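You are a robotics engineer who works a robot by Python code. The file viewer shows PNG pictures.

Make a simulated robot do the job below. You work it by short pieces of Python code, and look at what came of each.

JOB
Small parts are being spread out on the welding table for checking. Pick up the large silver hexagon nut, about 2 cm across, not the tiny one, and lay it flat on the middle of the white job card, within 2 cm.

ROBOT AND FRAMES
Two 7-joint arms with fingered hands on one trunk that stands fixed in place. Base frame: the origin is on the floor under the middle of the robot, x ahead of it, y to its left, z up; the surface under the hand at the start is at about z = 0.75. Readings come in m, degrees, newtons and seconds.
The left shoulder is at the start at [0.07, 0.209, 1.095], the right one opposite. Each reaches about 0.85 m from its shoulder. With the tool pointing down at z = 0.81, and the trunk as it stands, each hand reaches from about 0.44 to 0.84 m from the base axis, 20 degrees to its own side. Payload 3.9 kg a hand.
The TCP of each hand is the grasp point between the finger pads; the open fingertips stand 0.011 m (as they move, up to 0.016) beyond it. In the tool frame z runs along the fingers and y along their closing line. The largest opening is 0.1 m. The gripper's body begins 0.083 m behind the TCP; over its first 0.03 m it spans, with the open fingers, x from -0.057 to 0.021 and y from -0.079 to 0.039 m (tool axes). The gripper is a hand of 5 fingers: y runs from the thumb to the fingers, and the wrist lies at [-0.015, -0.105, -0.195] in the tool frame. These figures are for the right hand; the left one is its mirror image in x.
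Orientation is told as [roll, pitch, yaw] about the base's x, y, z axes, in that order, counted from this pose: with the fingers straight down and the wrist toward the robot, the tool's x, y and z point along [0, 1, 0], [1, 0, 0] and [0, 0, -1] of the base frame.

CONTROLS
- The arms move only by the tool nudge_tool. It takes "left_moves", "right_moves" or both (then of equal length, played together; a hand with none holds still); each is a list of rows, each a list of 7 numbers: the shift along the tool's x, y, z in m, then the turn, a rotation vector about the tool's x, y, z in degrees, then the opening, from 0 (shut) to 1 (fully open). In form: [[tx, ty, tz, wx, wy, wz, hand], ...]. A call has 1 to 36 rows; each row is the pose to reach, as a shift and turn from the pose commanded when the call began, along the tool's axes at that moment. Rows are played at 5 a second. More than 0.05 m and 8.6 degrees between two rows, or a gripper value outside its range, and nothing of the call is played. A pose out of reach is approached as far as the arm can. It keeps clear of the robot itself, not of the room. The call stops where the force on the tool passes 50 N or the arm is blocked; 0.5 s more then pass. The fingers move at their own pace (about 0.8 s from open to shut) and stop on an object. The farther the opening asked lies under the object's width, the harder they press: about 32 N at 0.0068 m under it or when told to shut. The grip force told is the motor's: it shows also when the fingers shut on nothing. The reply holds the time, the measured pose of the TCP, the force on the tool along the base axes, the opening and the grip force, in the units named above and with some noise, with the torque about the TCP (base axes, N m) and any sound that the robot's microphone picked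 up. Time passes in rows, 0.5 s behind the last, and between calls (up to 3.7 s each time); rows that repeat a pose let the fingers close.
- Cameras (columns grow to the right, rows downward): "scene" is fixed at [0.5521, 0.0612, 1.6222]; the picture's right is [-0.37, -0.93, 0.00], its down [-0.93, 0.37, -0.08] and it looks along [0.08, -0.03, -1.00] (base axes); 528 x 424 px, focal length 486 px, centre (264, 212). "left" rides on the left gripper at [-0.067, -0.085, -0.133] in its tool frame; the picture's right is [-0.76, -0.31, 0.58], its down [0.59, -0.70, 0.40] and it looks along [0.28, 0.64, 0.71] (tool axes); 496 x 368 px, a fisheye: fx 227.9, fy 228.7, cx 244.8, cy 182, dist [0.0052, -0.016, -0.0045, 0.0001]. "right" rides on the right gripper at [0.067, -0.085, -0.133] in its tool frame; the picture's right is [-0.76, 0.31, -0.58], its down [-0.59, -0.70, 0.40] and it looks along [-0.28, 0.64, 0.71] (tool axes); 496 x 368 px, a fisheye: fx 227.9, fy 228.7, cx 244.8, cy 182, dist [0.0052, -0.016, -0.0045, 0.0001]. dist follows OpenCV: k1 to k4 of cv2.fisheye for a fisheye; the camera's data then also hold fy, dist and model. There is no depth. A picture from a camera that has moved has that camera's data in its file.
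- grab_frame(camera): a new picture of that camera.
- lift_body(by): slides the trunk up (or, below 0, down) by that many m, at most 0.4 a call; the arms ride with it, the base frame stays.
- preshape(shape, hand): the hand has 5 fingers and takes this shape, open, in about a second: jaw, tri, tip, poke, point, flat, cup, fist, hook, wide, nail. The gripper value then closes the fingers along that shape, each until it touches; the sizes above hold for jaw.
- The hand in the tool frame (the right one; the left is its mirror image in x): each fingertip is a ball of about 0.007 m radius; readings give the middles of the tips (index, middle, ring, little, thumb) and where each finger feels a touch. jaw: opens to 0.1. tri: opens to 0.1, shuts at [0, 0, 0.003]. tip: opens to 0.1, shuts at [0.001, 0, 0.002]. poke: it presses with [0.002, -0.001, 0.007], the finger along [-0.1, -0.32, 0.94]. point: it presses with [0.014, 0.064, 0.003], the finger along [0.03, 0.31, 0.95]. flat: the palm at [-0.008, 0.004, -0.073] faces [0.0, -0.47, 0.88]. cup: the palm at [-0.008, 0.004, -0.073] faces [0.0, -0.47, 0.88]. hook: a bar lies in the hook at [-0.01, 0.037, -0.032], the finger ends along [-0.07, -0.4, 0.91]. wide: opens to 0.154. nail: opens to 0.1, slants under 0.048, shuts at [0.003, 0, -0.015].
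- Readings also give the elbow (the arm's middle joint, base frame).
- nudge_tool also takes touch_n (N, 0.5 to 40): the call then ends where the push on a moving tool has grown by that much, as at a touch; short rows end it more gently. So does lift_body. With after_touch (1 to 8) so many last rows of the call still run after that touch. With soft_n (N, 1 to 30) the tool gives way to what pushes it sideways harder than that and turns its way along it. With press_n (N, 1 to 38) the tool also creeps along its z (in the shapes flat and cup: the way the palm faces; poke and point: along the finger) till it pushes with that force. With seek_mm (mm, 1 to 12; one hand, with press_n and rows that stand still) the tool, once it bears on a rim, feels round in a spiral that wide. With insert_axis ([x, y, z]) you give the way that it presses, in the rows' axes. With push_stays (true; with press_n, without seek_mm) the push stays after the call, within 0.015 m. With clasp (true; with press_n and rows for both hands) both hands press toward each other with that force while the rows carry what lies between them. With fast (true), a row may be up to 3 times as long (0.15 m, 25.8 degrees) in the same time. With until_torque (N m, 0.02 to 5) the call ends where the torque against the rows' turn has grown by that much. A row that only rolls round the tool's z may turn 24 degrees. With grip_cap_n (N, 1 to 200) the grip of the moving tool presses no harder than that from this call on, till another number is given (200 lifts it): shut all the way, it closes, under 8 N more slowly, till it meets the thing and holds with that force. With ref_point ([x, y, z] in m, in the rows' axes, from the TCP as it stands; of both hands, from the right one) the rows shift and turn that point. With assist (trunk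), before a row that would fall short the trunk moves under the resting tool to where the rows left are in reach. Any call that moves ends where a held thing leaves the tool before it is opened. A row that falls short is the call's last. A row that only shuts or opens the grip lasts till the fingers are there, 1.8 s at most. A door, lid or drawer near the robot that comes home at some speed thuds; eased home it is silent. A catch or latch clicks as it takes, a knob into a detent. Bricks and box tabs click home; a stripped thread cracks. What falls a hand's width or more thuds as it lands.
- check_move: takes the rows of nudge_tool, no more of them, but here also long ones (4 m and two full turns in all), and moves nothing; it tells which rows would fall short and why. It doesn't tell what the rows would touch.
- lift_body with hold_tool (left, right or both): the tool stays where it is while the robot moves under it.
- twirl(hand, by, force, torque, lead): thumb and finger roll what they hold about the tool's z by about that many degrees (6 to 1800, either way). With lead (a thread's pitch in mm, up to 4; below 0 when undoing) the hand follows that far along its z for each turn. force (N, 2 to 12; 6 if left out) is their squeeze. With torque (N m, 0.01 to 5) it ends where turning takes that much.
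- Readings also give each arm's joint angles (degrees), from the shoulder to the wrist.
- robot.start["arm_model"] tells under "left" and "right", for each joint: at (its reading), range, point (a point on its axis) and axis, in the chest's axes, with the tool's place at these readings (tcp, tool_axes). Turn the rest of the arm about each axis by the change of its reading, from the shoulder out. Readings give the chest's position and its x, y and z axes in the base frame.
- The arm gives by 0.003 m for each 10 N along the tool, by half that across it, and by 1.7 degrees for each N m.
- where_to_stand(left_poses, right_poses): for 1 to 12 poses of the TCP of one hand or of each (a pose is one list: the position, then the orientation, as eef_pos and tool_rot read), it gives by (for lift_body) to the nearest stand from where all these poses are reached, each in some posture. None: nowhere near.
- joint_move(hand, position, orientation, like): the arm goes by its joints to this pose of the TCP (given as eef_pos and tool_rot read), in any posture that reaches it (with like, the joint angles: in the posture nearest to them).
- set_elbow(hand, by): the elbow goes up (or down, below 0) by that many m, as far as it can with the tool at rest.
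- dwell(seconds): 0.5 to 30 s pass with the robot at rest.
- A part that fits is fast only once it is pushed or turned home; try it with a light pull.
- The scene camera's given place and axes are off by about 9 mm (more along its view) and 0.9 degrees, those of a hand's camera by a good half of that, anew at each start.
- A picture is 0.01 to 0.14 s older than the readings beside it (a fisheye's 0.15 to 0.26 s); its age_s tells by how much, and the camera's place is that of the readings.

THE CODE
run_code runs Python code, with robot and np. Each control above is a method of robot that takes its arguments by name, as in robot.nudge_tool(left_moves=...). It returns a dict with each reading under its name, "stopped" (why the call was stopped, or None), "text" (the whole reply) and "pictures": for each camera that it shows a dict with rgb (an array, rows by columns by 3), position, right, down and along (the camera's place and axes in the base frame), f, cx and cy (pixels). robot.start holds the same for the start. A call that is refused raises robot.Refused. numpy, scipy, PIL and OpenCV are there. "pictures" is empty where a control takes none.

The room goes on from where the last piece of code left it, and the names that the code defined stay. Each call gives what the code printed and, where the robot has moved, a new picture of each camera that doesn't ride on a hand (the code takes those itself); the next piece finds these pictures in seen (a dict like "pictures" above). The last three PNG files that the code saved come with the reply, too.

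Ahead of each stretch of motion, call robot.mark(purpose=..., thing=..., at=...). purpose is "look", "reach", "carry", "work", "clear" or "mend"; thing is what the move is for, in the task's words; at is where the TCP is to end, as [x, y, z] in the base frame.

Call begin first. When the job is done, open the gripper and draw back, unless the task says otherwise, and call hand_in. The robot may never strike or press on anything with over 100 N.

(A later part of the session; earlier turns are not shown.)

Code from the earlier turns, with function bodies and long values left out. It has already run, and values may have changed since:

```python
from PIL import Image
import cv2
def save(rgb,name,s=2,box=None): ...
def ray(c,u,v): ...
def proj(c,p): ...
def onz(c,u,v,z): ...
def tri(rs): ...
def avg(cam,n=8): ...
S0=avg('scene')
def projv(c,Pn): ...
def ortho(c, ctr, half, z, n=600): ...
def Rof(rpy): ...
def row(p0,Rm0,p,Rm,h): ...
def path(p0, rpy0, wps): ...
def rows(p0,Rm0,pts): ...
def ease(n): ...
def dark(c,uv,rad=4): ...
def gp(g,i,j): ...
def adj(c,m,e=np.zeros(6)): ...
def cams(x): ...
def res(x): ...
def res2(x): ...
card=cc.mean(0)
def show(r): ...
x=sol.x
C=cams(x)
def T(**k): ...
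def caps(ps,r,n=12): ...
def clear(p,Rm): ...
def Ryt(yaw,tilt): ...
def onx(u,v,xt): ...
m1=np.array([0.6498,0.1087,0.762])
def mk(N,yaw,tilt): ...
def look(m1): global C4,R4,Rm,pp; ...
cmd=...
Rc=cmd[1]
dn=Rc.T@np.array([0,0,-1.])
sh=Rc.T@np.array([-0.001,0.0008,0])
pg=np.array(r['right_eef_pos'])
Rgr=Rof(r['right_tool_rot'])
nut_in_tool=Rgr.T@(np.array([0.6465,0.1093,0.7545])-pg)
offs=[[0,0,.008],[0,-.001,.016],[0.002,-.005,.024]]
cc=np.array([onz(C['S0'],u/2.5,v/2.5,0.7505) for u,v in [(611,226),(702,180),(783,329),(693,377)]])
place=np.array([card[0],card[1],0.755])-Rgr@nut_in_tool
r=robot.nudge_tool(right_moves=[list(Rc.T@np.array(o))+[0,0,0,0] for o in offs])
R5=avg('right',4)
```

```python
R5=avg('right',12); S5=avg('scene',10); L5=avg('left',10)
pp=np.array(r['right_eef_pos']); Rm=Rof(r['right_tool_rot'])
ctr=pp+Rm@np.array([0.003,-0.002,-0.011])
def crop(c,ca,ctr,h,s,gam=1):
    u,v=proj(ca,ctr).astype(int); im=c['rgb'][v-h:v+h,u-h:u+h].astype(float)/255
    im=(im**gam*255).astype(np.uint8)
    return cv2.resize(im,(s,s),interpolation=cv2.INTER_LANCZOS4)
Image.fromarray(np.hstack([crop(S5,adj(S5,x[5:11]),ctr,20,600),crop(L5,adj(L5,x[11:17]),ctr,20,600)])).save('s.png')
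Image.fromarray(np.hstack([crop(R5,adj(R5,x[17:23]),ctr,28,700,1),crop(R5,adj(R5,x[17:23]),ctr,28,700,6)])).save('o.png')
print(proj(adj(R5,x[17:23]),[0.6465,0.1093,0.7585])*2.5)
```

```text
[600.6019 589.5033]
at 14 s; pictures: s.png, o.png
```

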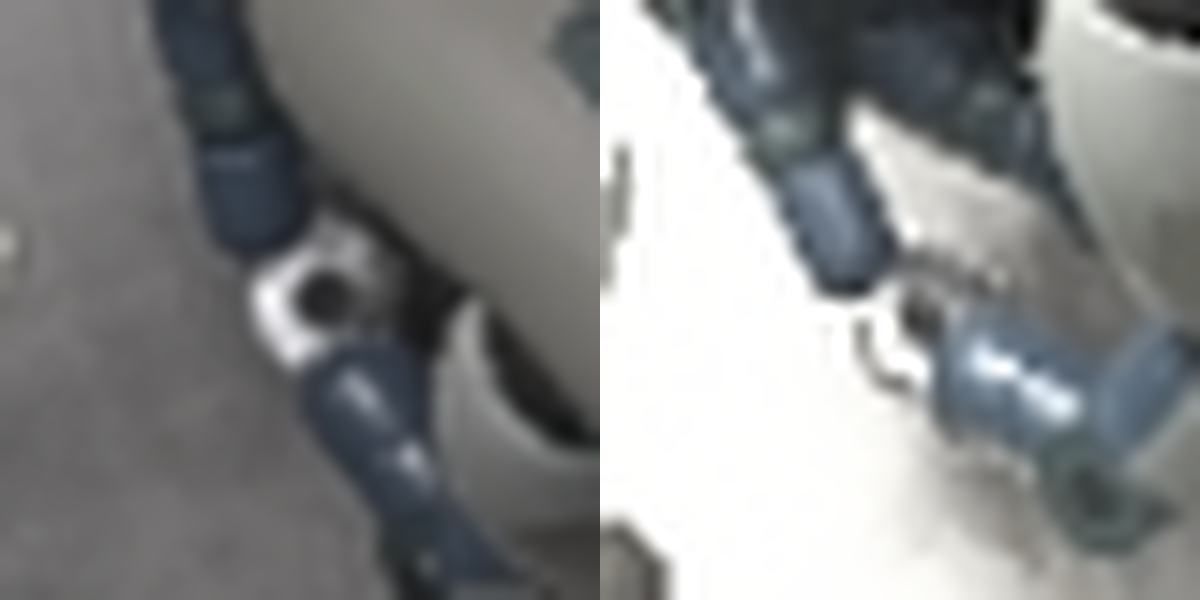

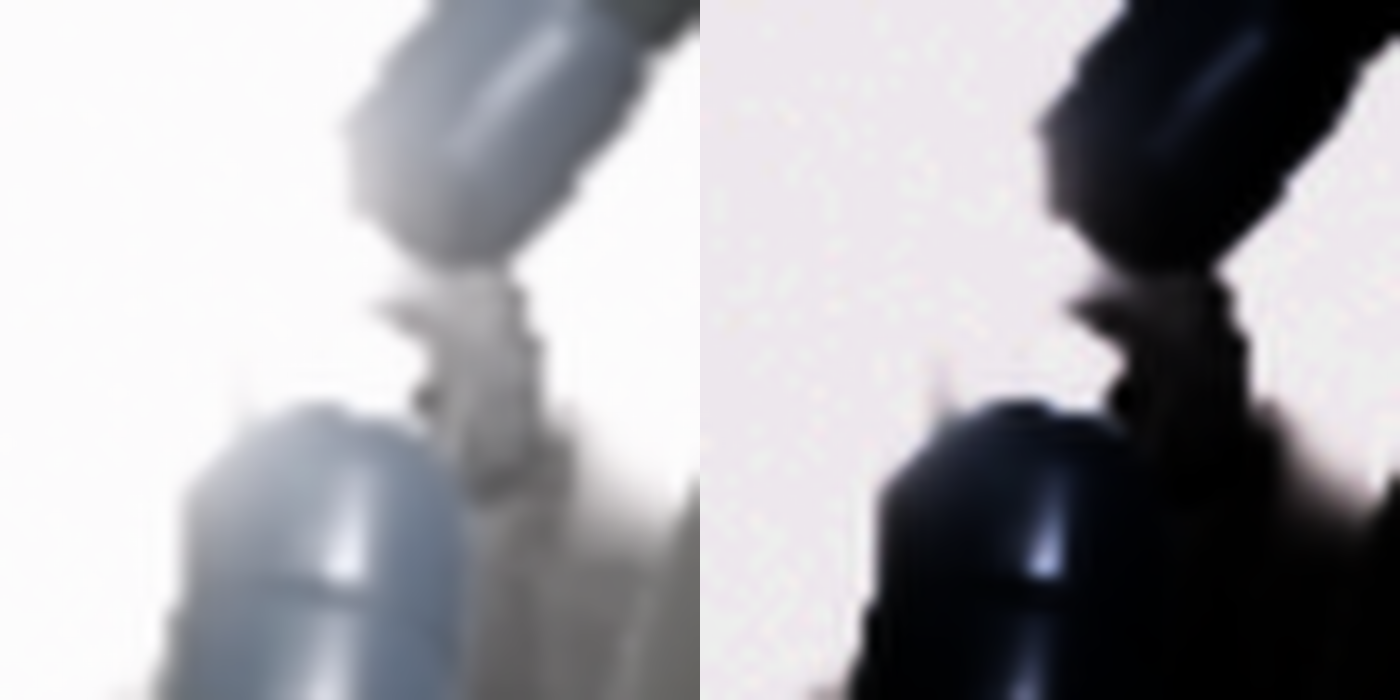

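```python
p0=pp.copy(); Rm0=Rm.copy()
nut_in_tool=np.array([0.002,-0.002,-0.010])
Rp_=Ryt(6,24.2)
place=np.array([0.7813,-0.0661,0])-Rp_@nut_in_tool; place[2]=0.7445+0.009; print(place)
pts=[]
N=12
for k in range(1,N+1):
    t=k/N; s=t*t*(3-2*t); a=min(1,t*1.1); a=a*a*(3-2*a)
    p=p0+(place-p0)*np.array([a**1.15,a,t**3]); p[2]+=0.012*np.sin(np.pi*t)
    pts.append((p,Rp_))
print(min(clear(a,b)[0] for a,b in pts))
rw=[row(p0,Rm0,a,b,0) for a,b in pts]
ck=robot.check_move(right_moves=rw+[row(p0,Rm0,place-[0,0,.012],Rp_,0)])['text']; print(ck)
if 'every row' in ck:
    robot.mark(purpose='carry',thing='large silver hexagon nut',at=[float(place[0]),float(place[1]),0.745])
    r=robot.nudge_tool(right_moves=rw); show(r)
    R6=avg('right',6); save(R6['rgb'],'r.png',2.5); save(R6['rgb'],'o.png',10,(215,175,295,265))
    S6=avg('scene',6); save(S6['rgb'],'s.png',8,(230,60,330,160))
```

```text
[ 0.7831 -0.0636  0.7535]
(0.033, 'body', 'arm')
every row is in reach
right fingertips at the last pose, as now bent (base frame): [[0.795, -0.065, 0.755], [0.771, -0.09, 0.775], [0.77, -0.107, 0.775], [0.772, -0.118, 0.778], [0.769, -0.069, 0.755]]
clock: 16.6
right_eef_pos: [0.7828, -0.0655, 0.751]
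right_tool_rot: [24.5, 0.4, 6.2]
right_force: [-0.4, -0.1, -0.7]
right_wrist_torque: [0.02, 0.04, -0.01]
right_opening: 0.0092
right_grasp_force: 3.0
right_shape: nail
right_fingertips: [[0.0035, 0.0108, -0.0145], [-0.008, -0.0153, -0.0418], [-0.0229, -0.0181, -0.0492], [-0.0319, -0.0162, -0.0569], [0.0028, -0.0152, -0.0151]]
right_touch: [[0.0023, 0.0058, -0.013], -, -, -, [0.0036, -0.0084, -0.0082]]
right_joint angles: [94.3, -6.8, -15.8, 20.8, -141.2, 49.2, 150.7]
right_elbow: [0.3595, -0.1816, 0.9897]
right joints allow a turn about the tool's z of: [10.0, 0.0]
trunk travel left (down, up): [-0.637, 0.203]
chest position: [-0.0013, 0.0, 0.9951]
chest axes: [[1.0, 0.0, 0.0003], [0.0, 1.0, 0.0], [-0.0003, 0.0, 1.0]]
at 17 s; pictures: scene, r.png, o.png, s.png
```

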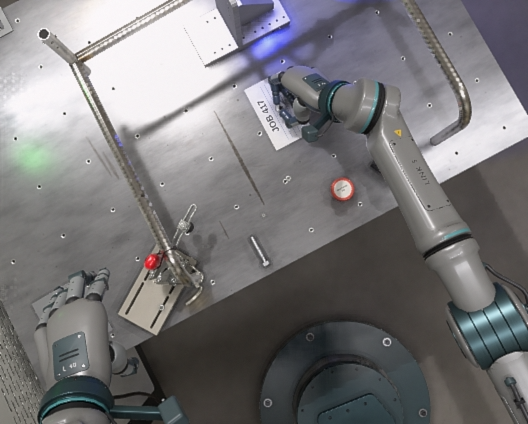

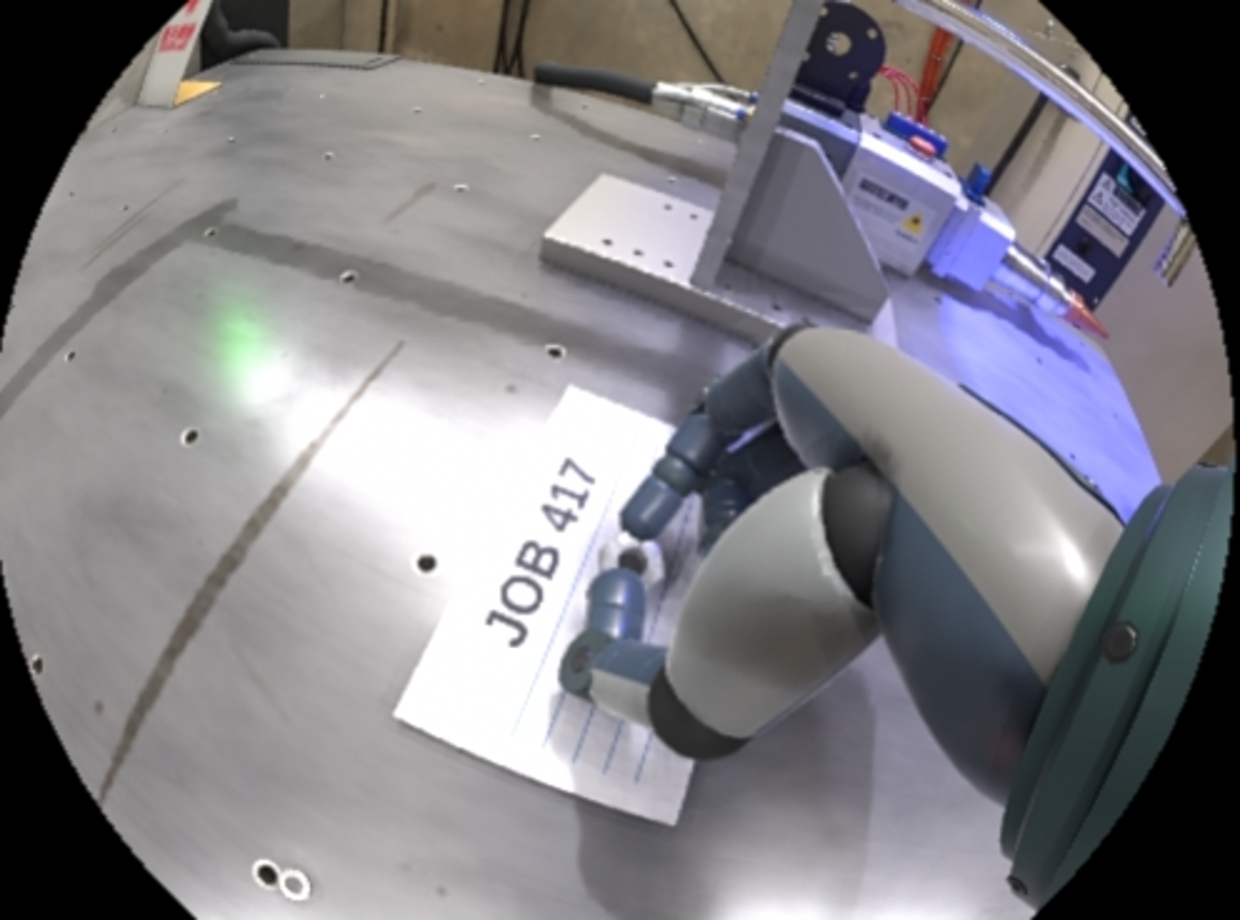

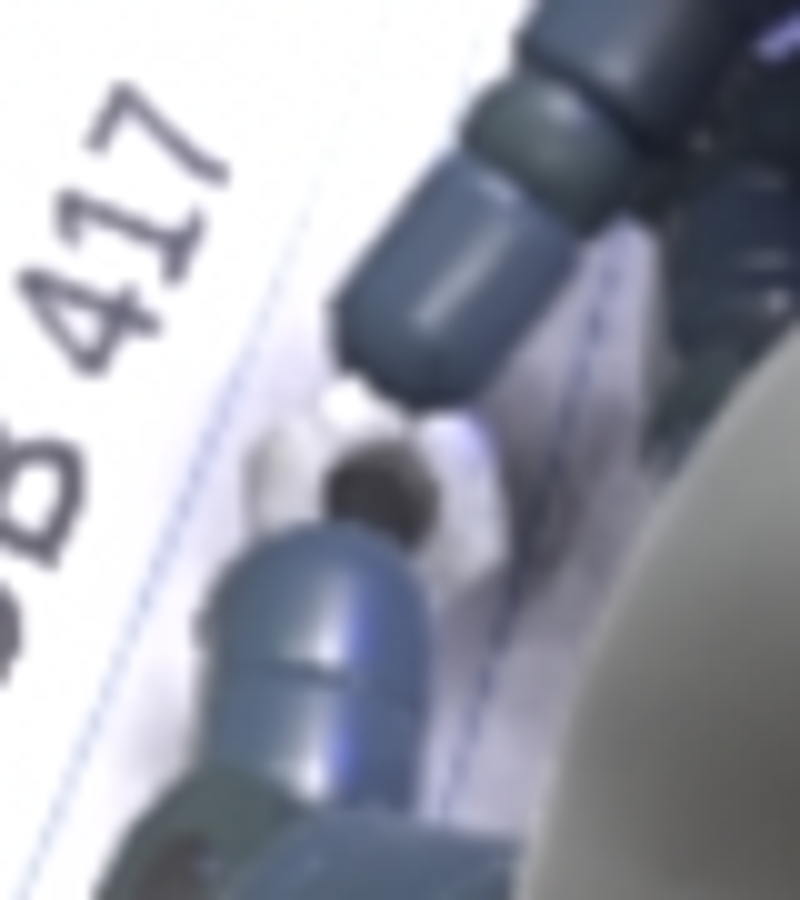

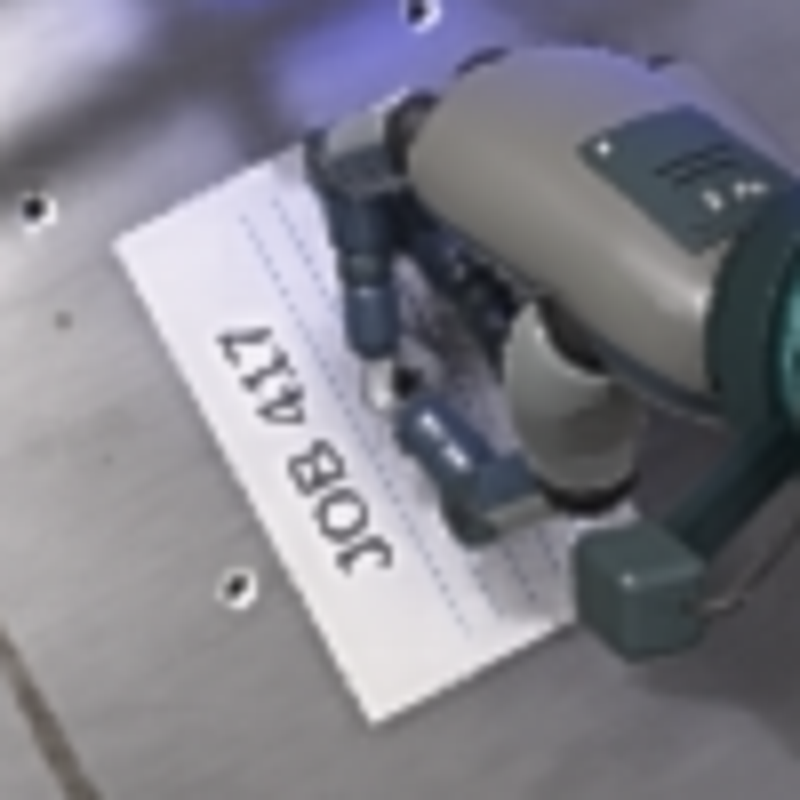

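```python
robot.mark(purpose='carry',thing='large silver hexagon nut',at=[0.782,-0.064,0.745])
rw=[list(Rp_.T@np.array([-0.001*min(1,k/2),0,-0.0018*k]))+[0,0,0,0] for k in range(1,7)]
r=robot.nudge_tool(right_moves=rw,touch_n=2); print(r['stopped']); show(r)
R6=avg('right',6); save(R6['rgb'],'o.png',10,(215,175,295,265))
```

```text
stopped in row 3 (right hand): the force on the tool changed by as much as was asked; the commanded pose now lies on the row's line, as far along as the tool got
clock: 17.6
right_eef_pos: [0.7836, -0.0649, 0.7508]
right_tool_rot: [24.5, 0.4, 6.2]
right_force: [0.3, -0.6, 0.9]
right_wrist_torque: [-0.01, 0.0, 0.01]
right_opening: 0.0092
right_grasp_force: 2.7
right_shape: nail
right_fingertips: [[0.0035, 0.0108, -0.0145], [-0.008, -0.0153, -0.0418], [-0.0229, -0.0181, -0.0492], [-0.0319, -0.0162, -0.0569], [0.0028, -0.0152, -0.0151]]
right_touch: [[0.0035, 0.0055, -0.0126], -, -, -, [0.0031, -0.0097, -0.0086]]
right_joint angles: [94.8, -6.9, -15.5, 21.8, -140.8, 48.6, 150.3]
right_elbow: [0.3563, -0.1814, 0.9913]
right joints allow a turn about the tool's z of: [10.0, 0.0]
trunk travel left (down, up): [-0.636, 0.204]
chest position: [-0.0012, 0.0, 0.9945]
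chest axes: [[1.0, 0.0, 0.0002], [0.0, 1.0, 0.0], [-0.0002, 0.0, 1.0]]
stopped in row 3 (right hand): the force on the tool changed by as much as was asked; the commanded pose now lies on the row's line, as far along as the tool got
at 18 s; pictures: scene, o.png
```

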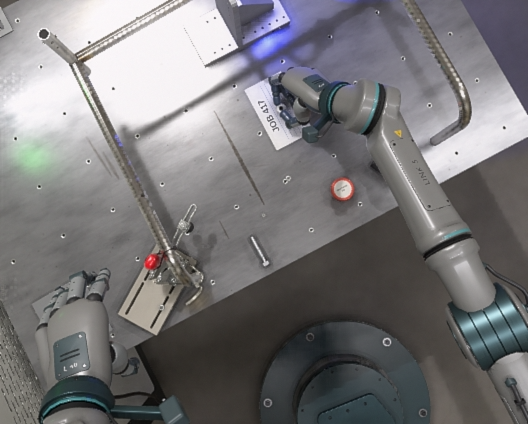

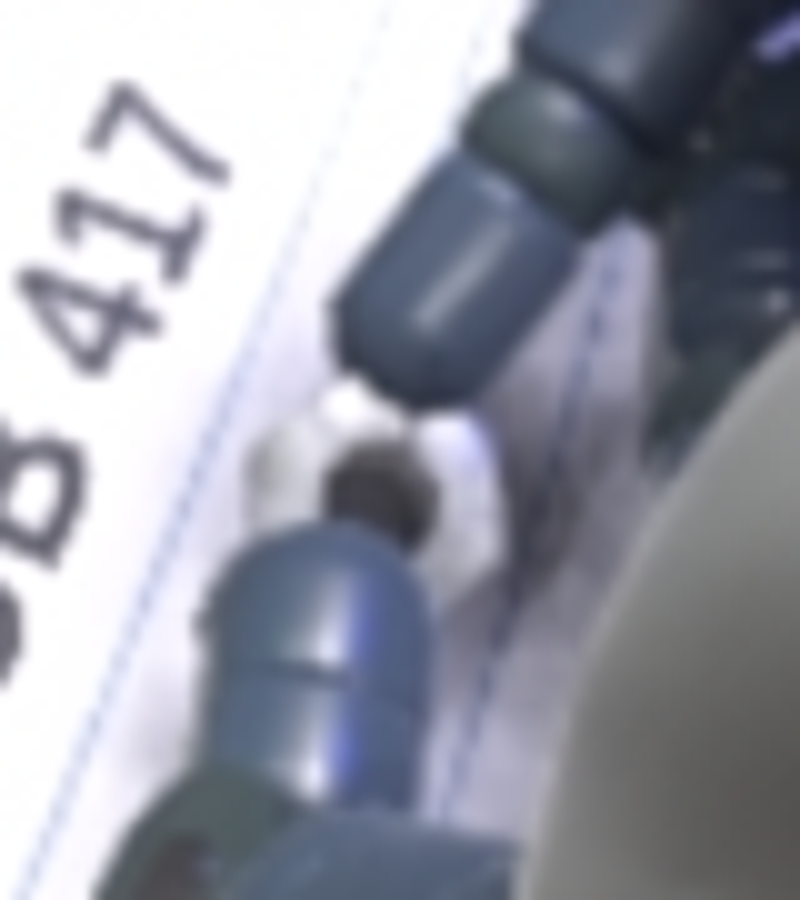

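```python
robot.mark(purpose='clear',thing='large silver hexagon nut',at=[0.783,-0.065,0.75])
d1=list(Rp_.T@np.array([0,0,-0.001]))
r=robot.nudge_tool(right_moves=[d1+[0,0,0,.14],d1+[0,0,0,.22],d1+[0,0,0,.32]]); print(r['stopped']); show(r)
R6=avg('right',6); save(R6['rgb'],'o.png',10,(215,175,295,265))
S6=avg('scene',6); save(S6['rgb'],'s.png',8,(230,60,330,160))
```

```text
None
clock: 19.5
right_eef_pos: [0.7824, -0.0649, 0.7508]
right_tool_rot: [24.5, 0.4, 6.2]
right_force: [0.5, 1.1, -0.9]
right_mean force: [-0.06, -0.08, -0.04]
right_wrist_torque: [0.0, 0.0, 0.01]
right_opening: 0.0321
right_grasp_force: 0.0
right_shape: nail
right_fingertips: [[0.0014, 0.0236, -0.0137], [-0.0091, -0.0123, -0.0325], [-0.0237, -0.0176, -0.0412], [-0.0331, -0.0158, -0.0481], [0.0028, -0.0246, -0.0149]]
right_joint angles: [95.5, -7.0, -15.0, 23.3, -140.3, 47.9, 149.7]
right_elbow: [0.3578, -0.1807, 0.9915]
right joints allow a turn about the tool's z of: [10.0, 0.0]
trunk travel left (down, up): [-0.636, 0.204]
chest position: [-0.001, 0.0, 0.9946]
chest axes: [[1.0, 0.0, 0.0], [0.0, 1.0, 0.0], [0.0, 0.0, 1.0]]
at 19 s; pictures: scene, o.png, s.png
```

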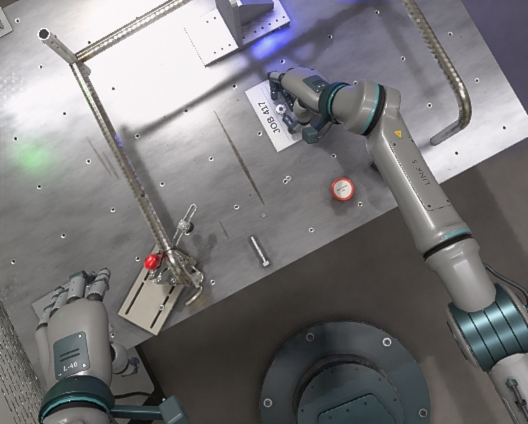

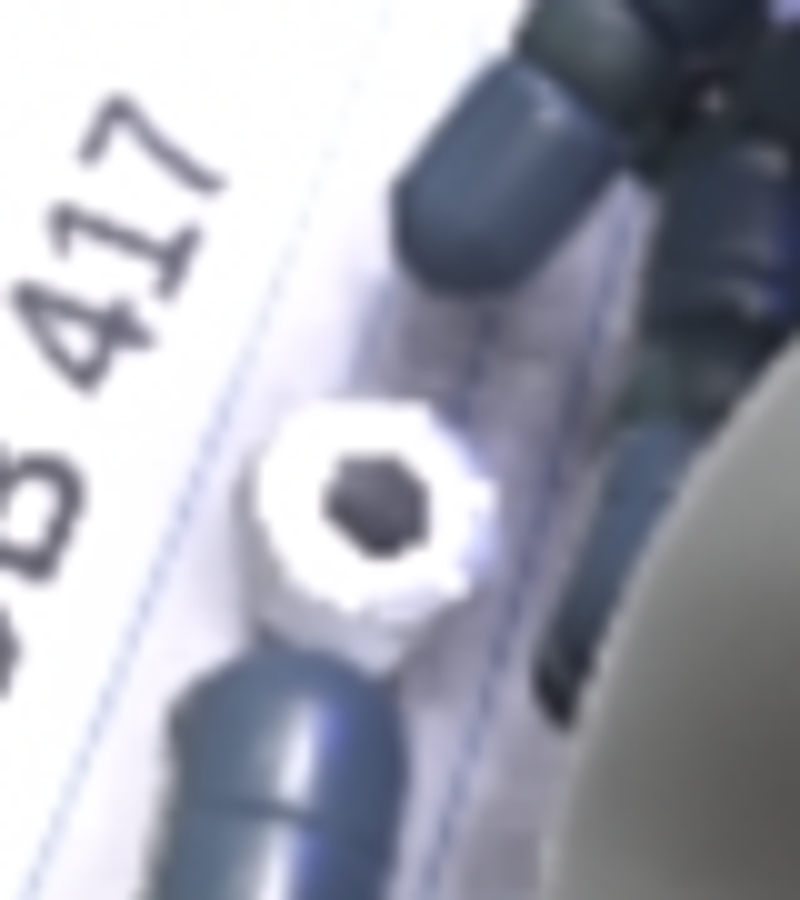

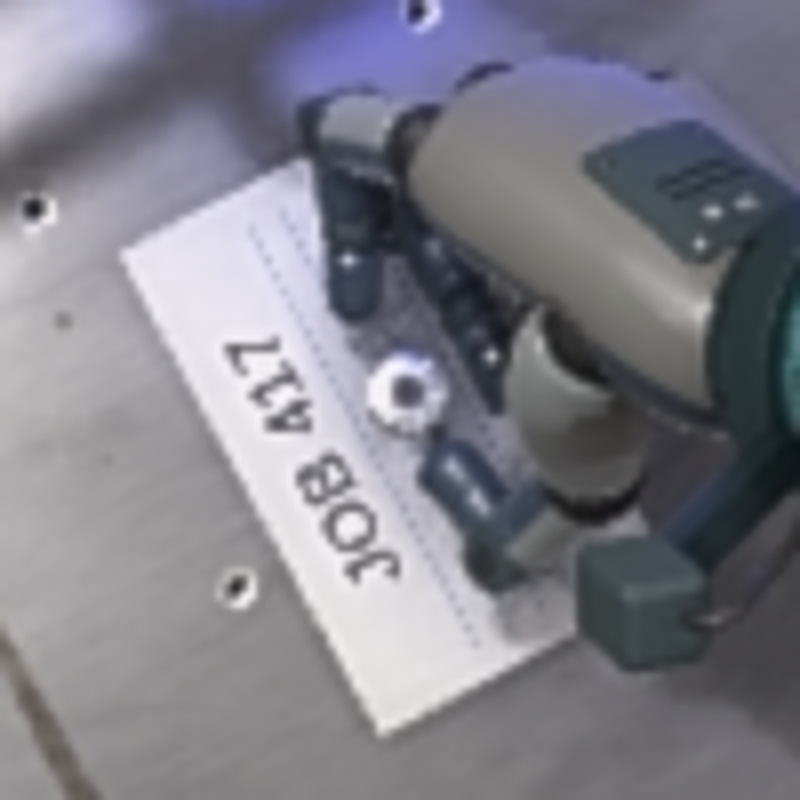

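```python
p0=np.array(r['right_eef_pos']); Rm0=Rof(r['right_tool_rot'])
offs=[[0,0,.008],[0,-.001,.022],[-.008,-.005,.045],[-.028,-.016,.072],[-.058,-.032,.097],[-.09,-.048,.115],[-.113,-.06,.126],[-.122,-.065,.13]]
rw=[list(Rm0.T@np.array(o))+[0,0,0,h] for o,h in zip(offs,[.32,.32,.45,.6,.8,1,1,1])]
print([clear(p0+o,Rm0)[0] for o in offs])
ck=robot.check_move(right_moves=rw)['text']; print(ck)
if 'every row' in ck:
    robot.mark(purpose='clear',thing='large silver hexagon nut',at=[float(v) for v in p0+offs[-1]])
    r=robot.nudge_tool(right_moves=rw); show(r)
    S7=avg('scene',8); R7=avg('right',6)
    c7=adj(S7,x[5:11])
    Image.fromarray(ortho(c7,card,0.08,0.752,800)).save('o.png'); save(R7['rgb'],'r.png',2.5)
    Image.fromarray(np.hstack([cv2.resize(a['rgb'],None,fx=1.6,fy=1.6,interpolation=cv2.INTER_CUBIC) for a in (S0,S7)])).save('s.png')
```

```text
[(0.07, 'wrist', 'back'), (0.071, 'wrist', 'back'), (0.074, 'wrist', 'back'), (0.077, 'wrist', 'back'), (0.076, 'wrist', 'back'), (0.072, 'wrist', 'back'), (0.07, 'body', 'back'), (0.068, 'body', 'back')]
every row is in reach
right fingertips at the last pose, as now bent (base frame): [[0.684, -0.13, 0.893], [0.65, -0.151, 0.905], [0.647, -0.169, 0.907], [0.649, -0.18, 0.91], [0.637, -0.135, 0.894]]
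clock: 21.7
right_eef_pos: [0.6588, -0.1274, 0.8797]
right_tool_rot: [24.6, 0.2, 6.0]
right_force: [-0.7, 0.1, -0.6]
right_wrist_torque: [-0.01, 0.01, -0.02]
right_opening: 0.0988
right_grasp_force: 0.0
right_shape: nail
right_fingertips: [[0.001, 0.055, -0.0012], [-0.0091, -0.0123, -0.0317], [-0.0237, -0.0176, -0.0412], [-0.0331, -0.0158, -0.0481], [0.0001, -0.058, 0.0024]]
right_joint angles: [143.1, -1.6, -5.4, 85.8, -131.8, 39.8, 126.8]
right_elbow: [0.27, -0.2039, 1.2065]
right joints allow a turn about the tool's z of: [20.0, -80.0]
trunk travel left (down, up): [-0.636, 0.204]
chest position: [-0.001, -0.0001, 0.9941]
chest axes: [[1.0, 0.0, 0.0], [0.0, 1.0, 0.0001], [0.0, -0.0001, 1.0]]
at 22 s; pictures: scene, o.png, r.png, s.png
```

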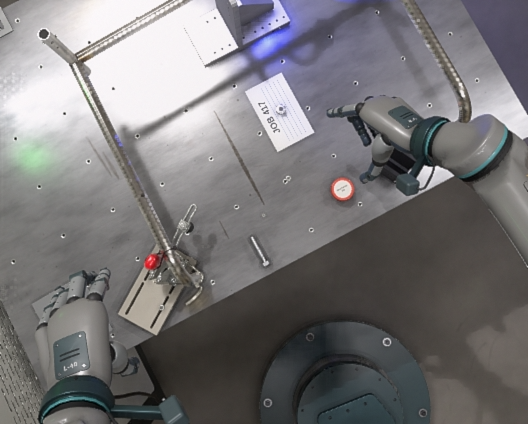

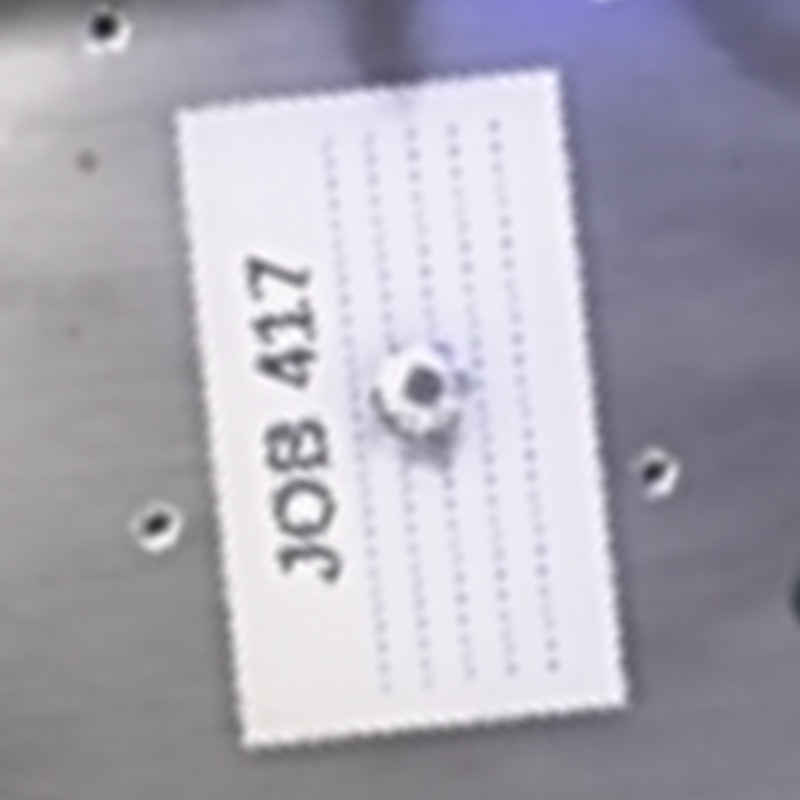

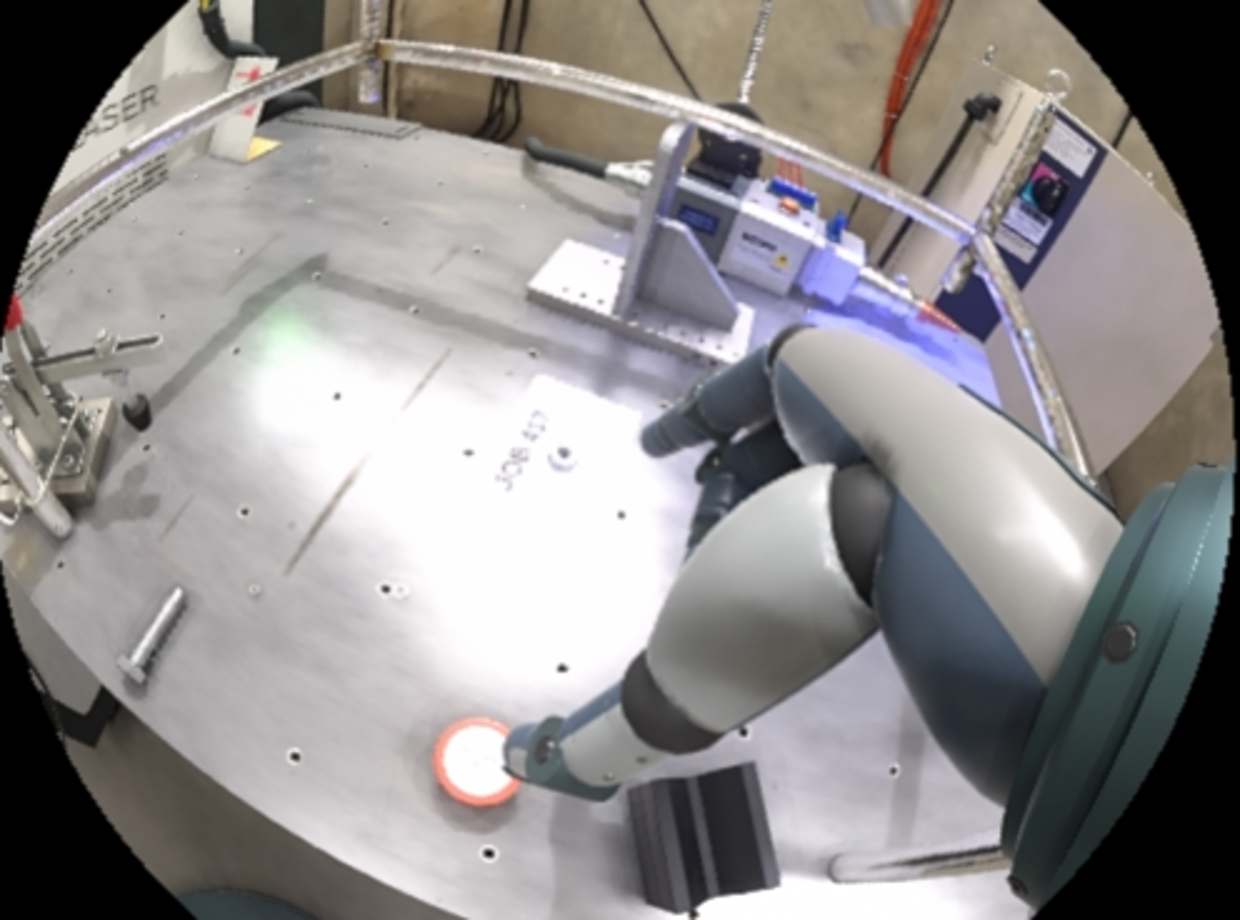

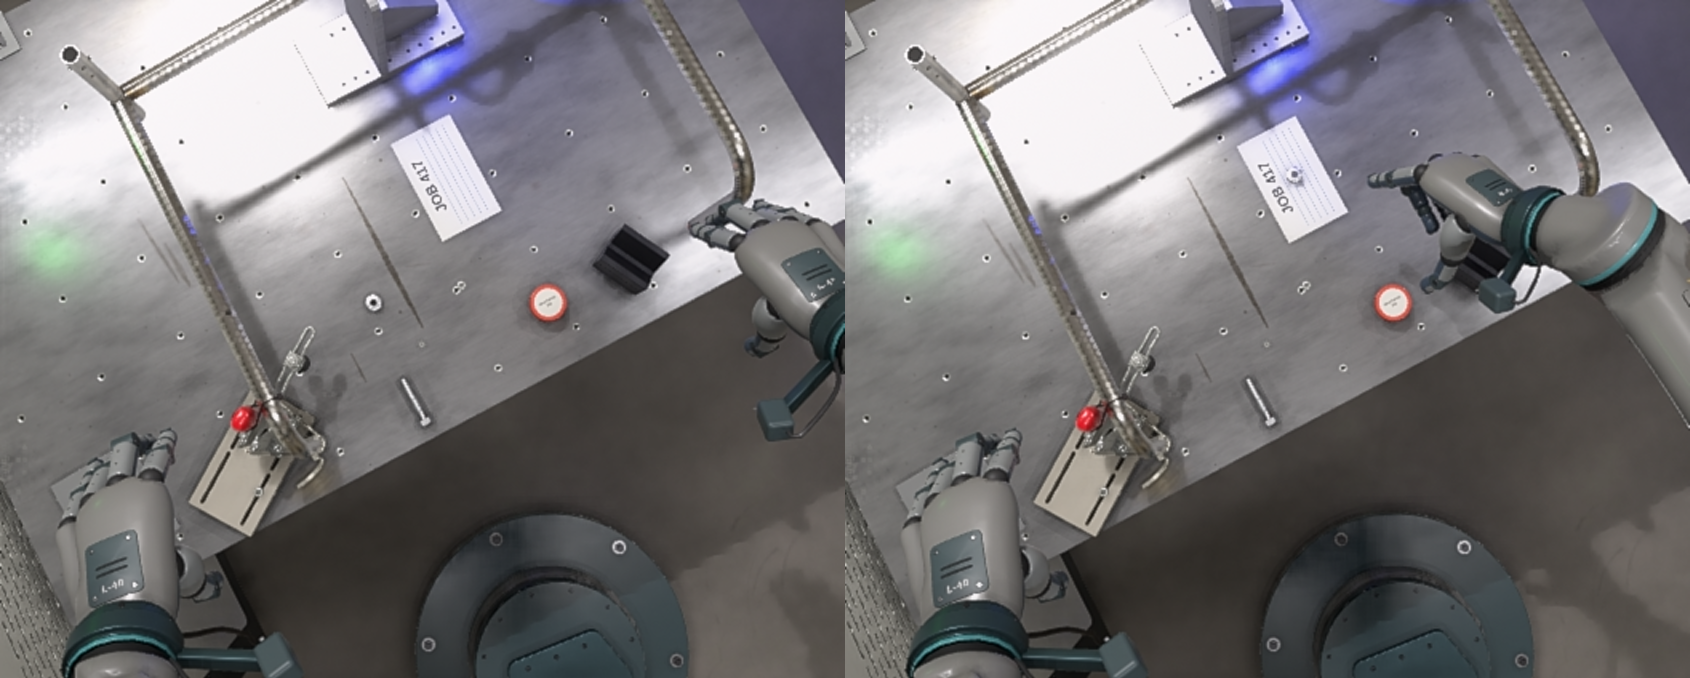

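Request:
hand_in()

```text
Handed in.
```

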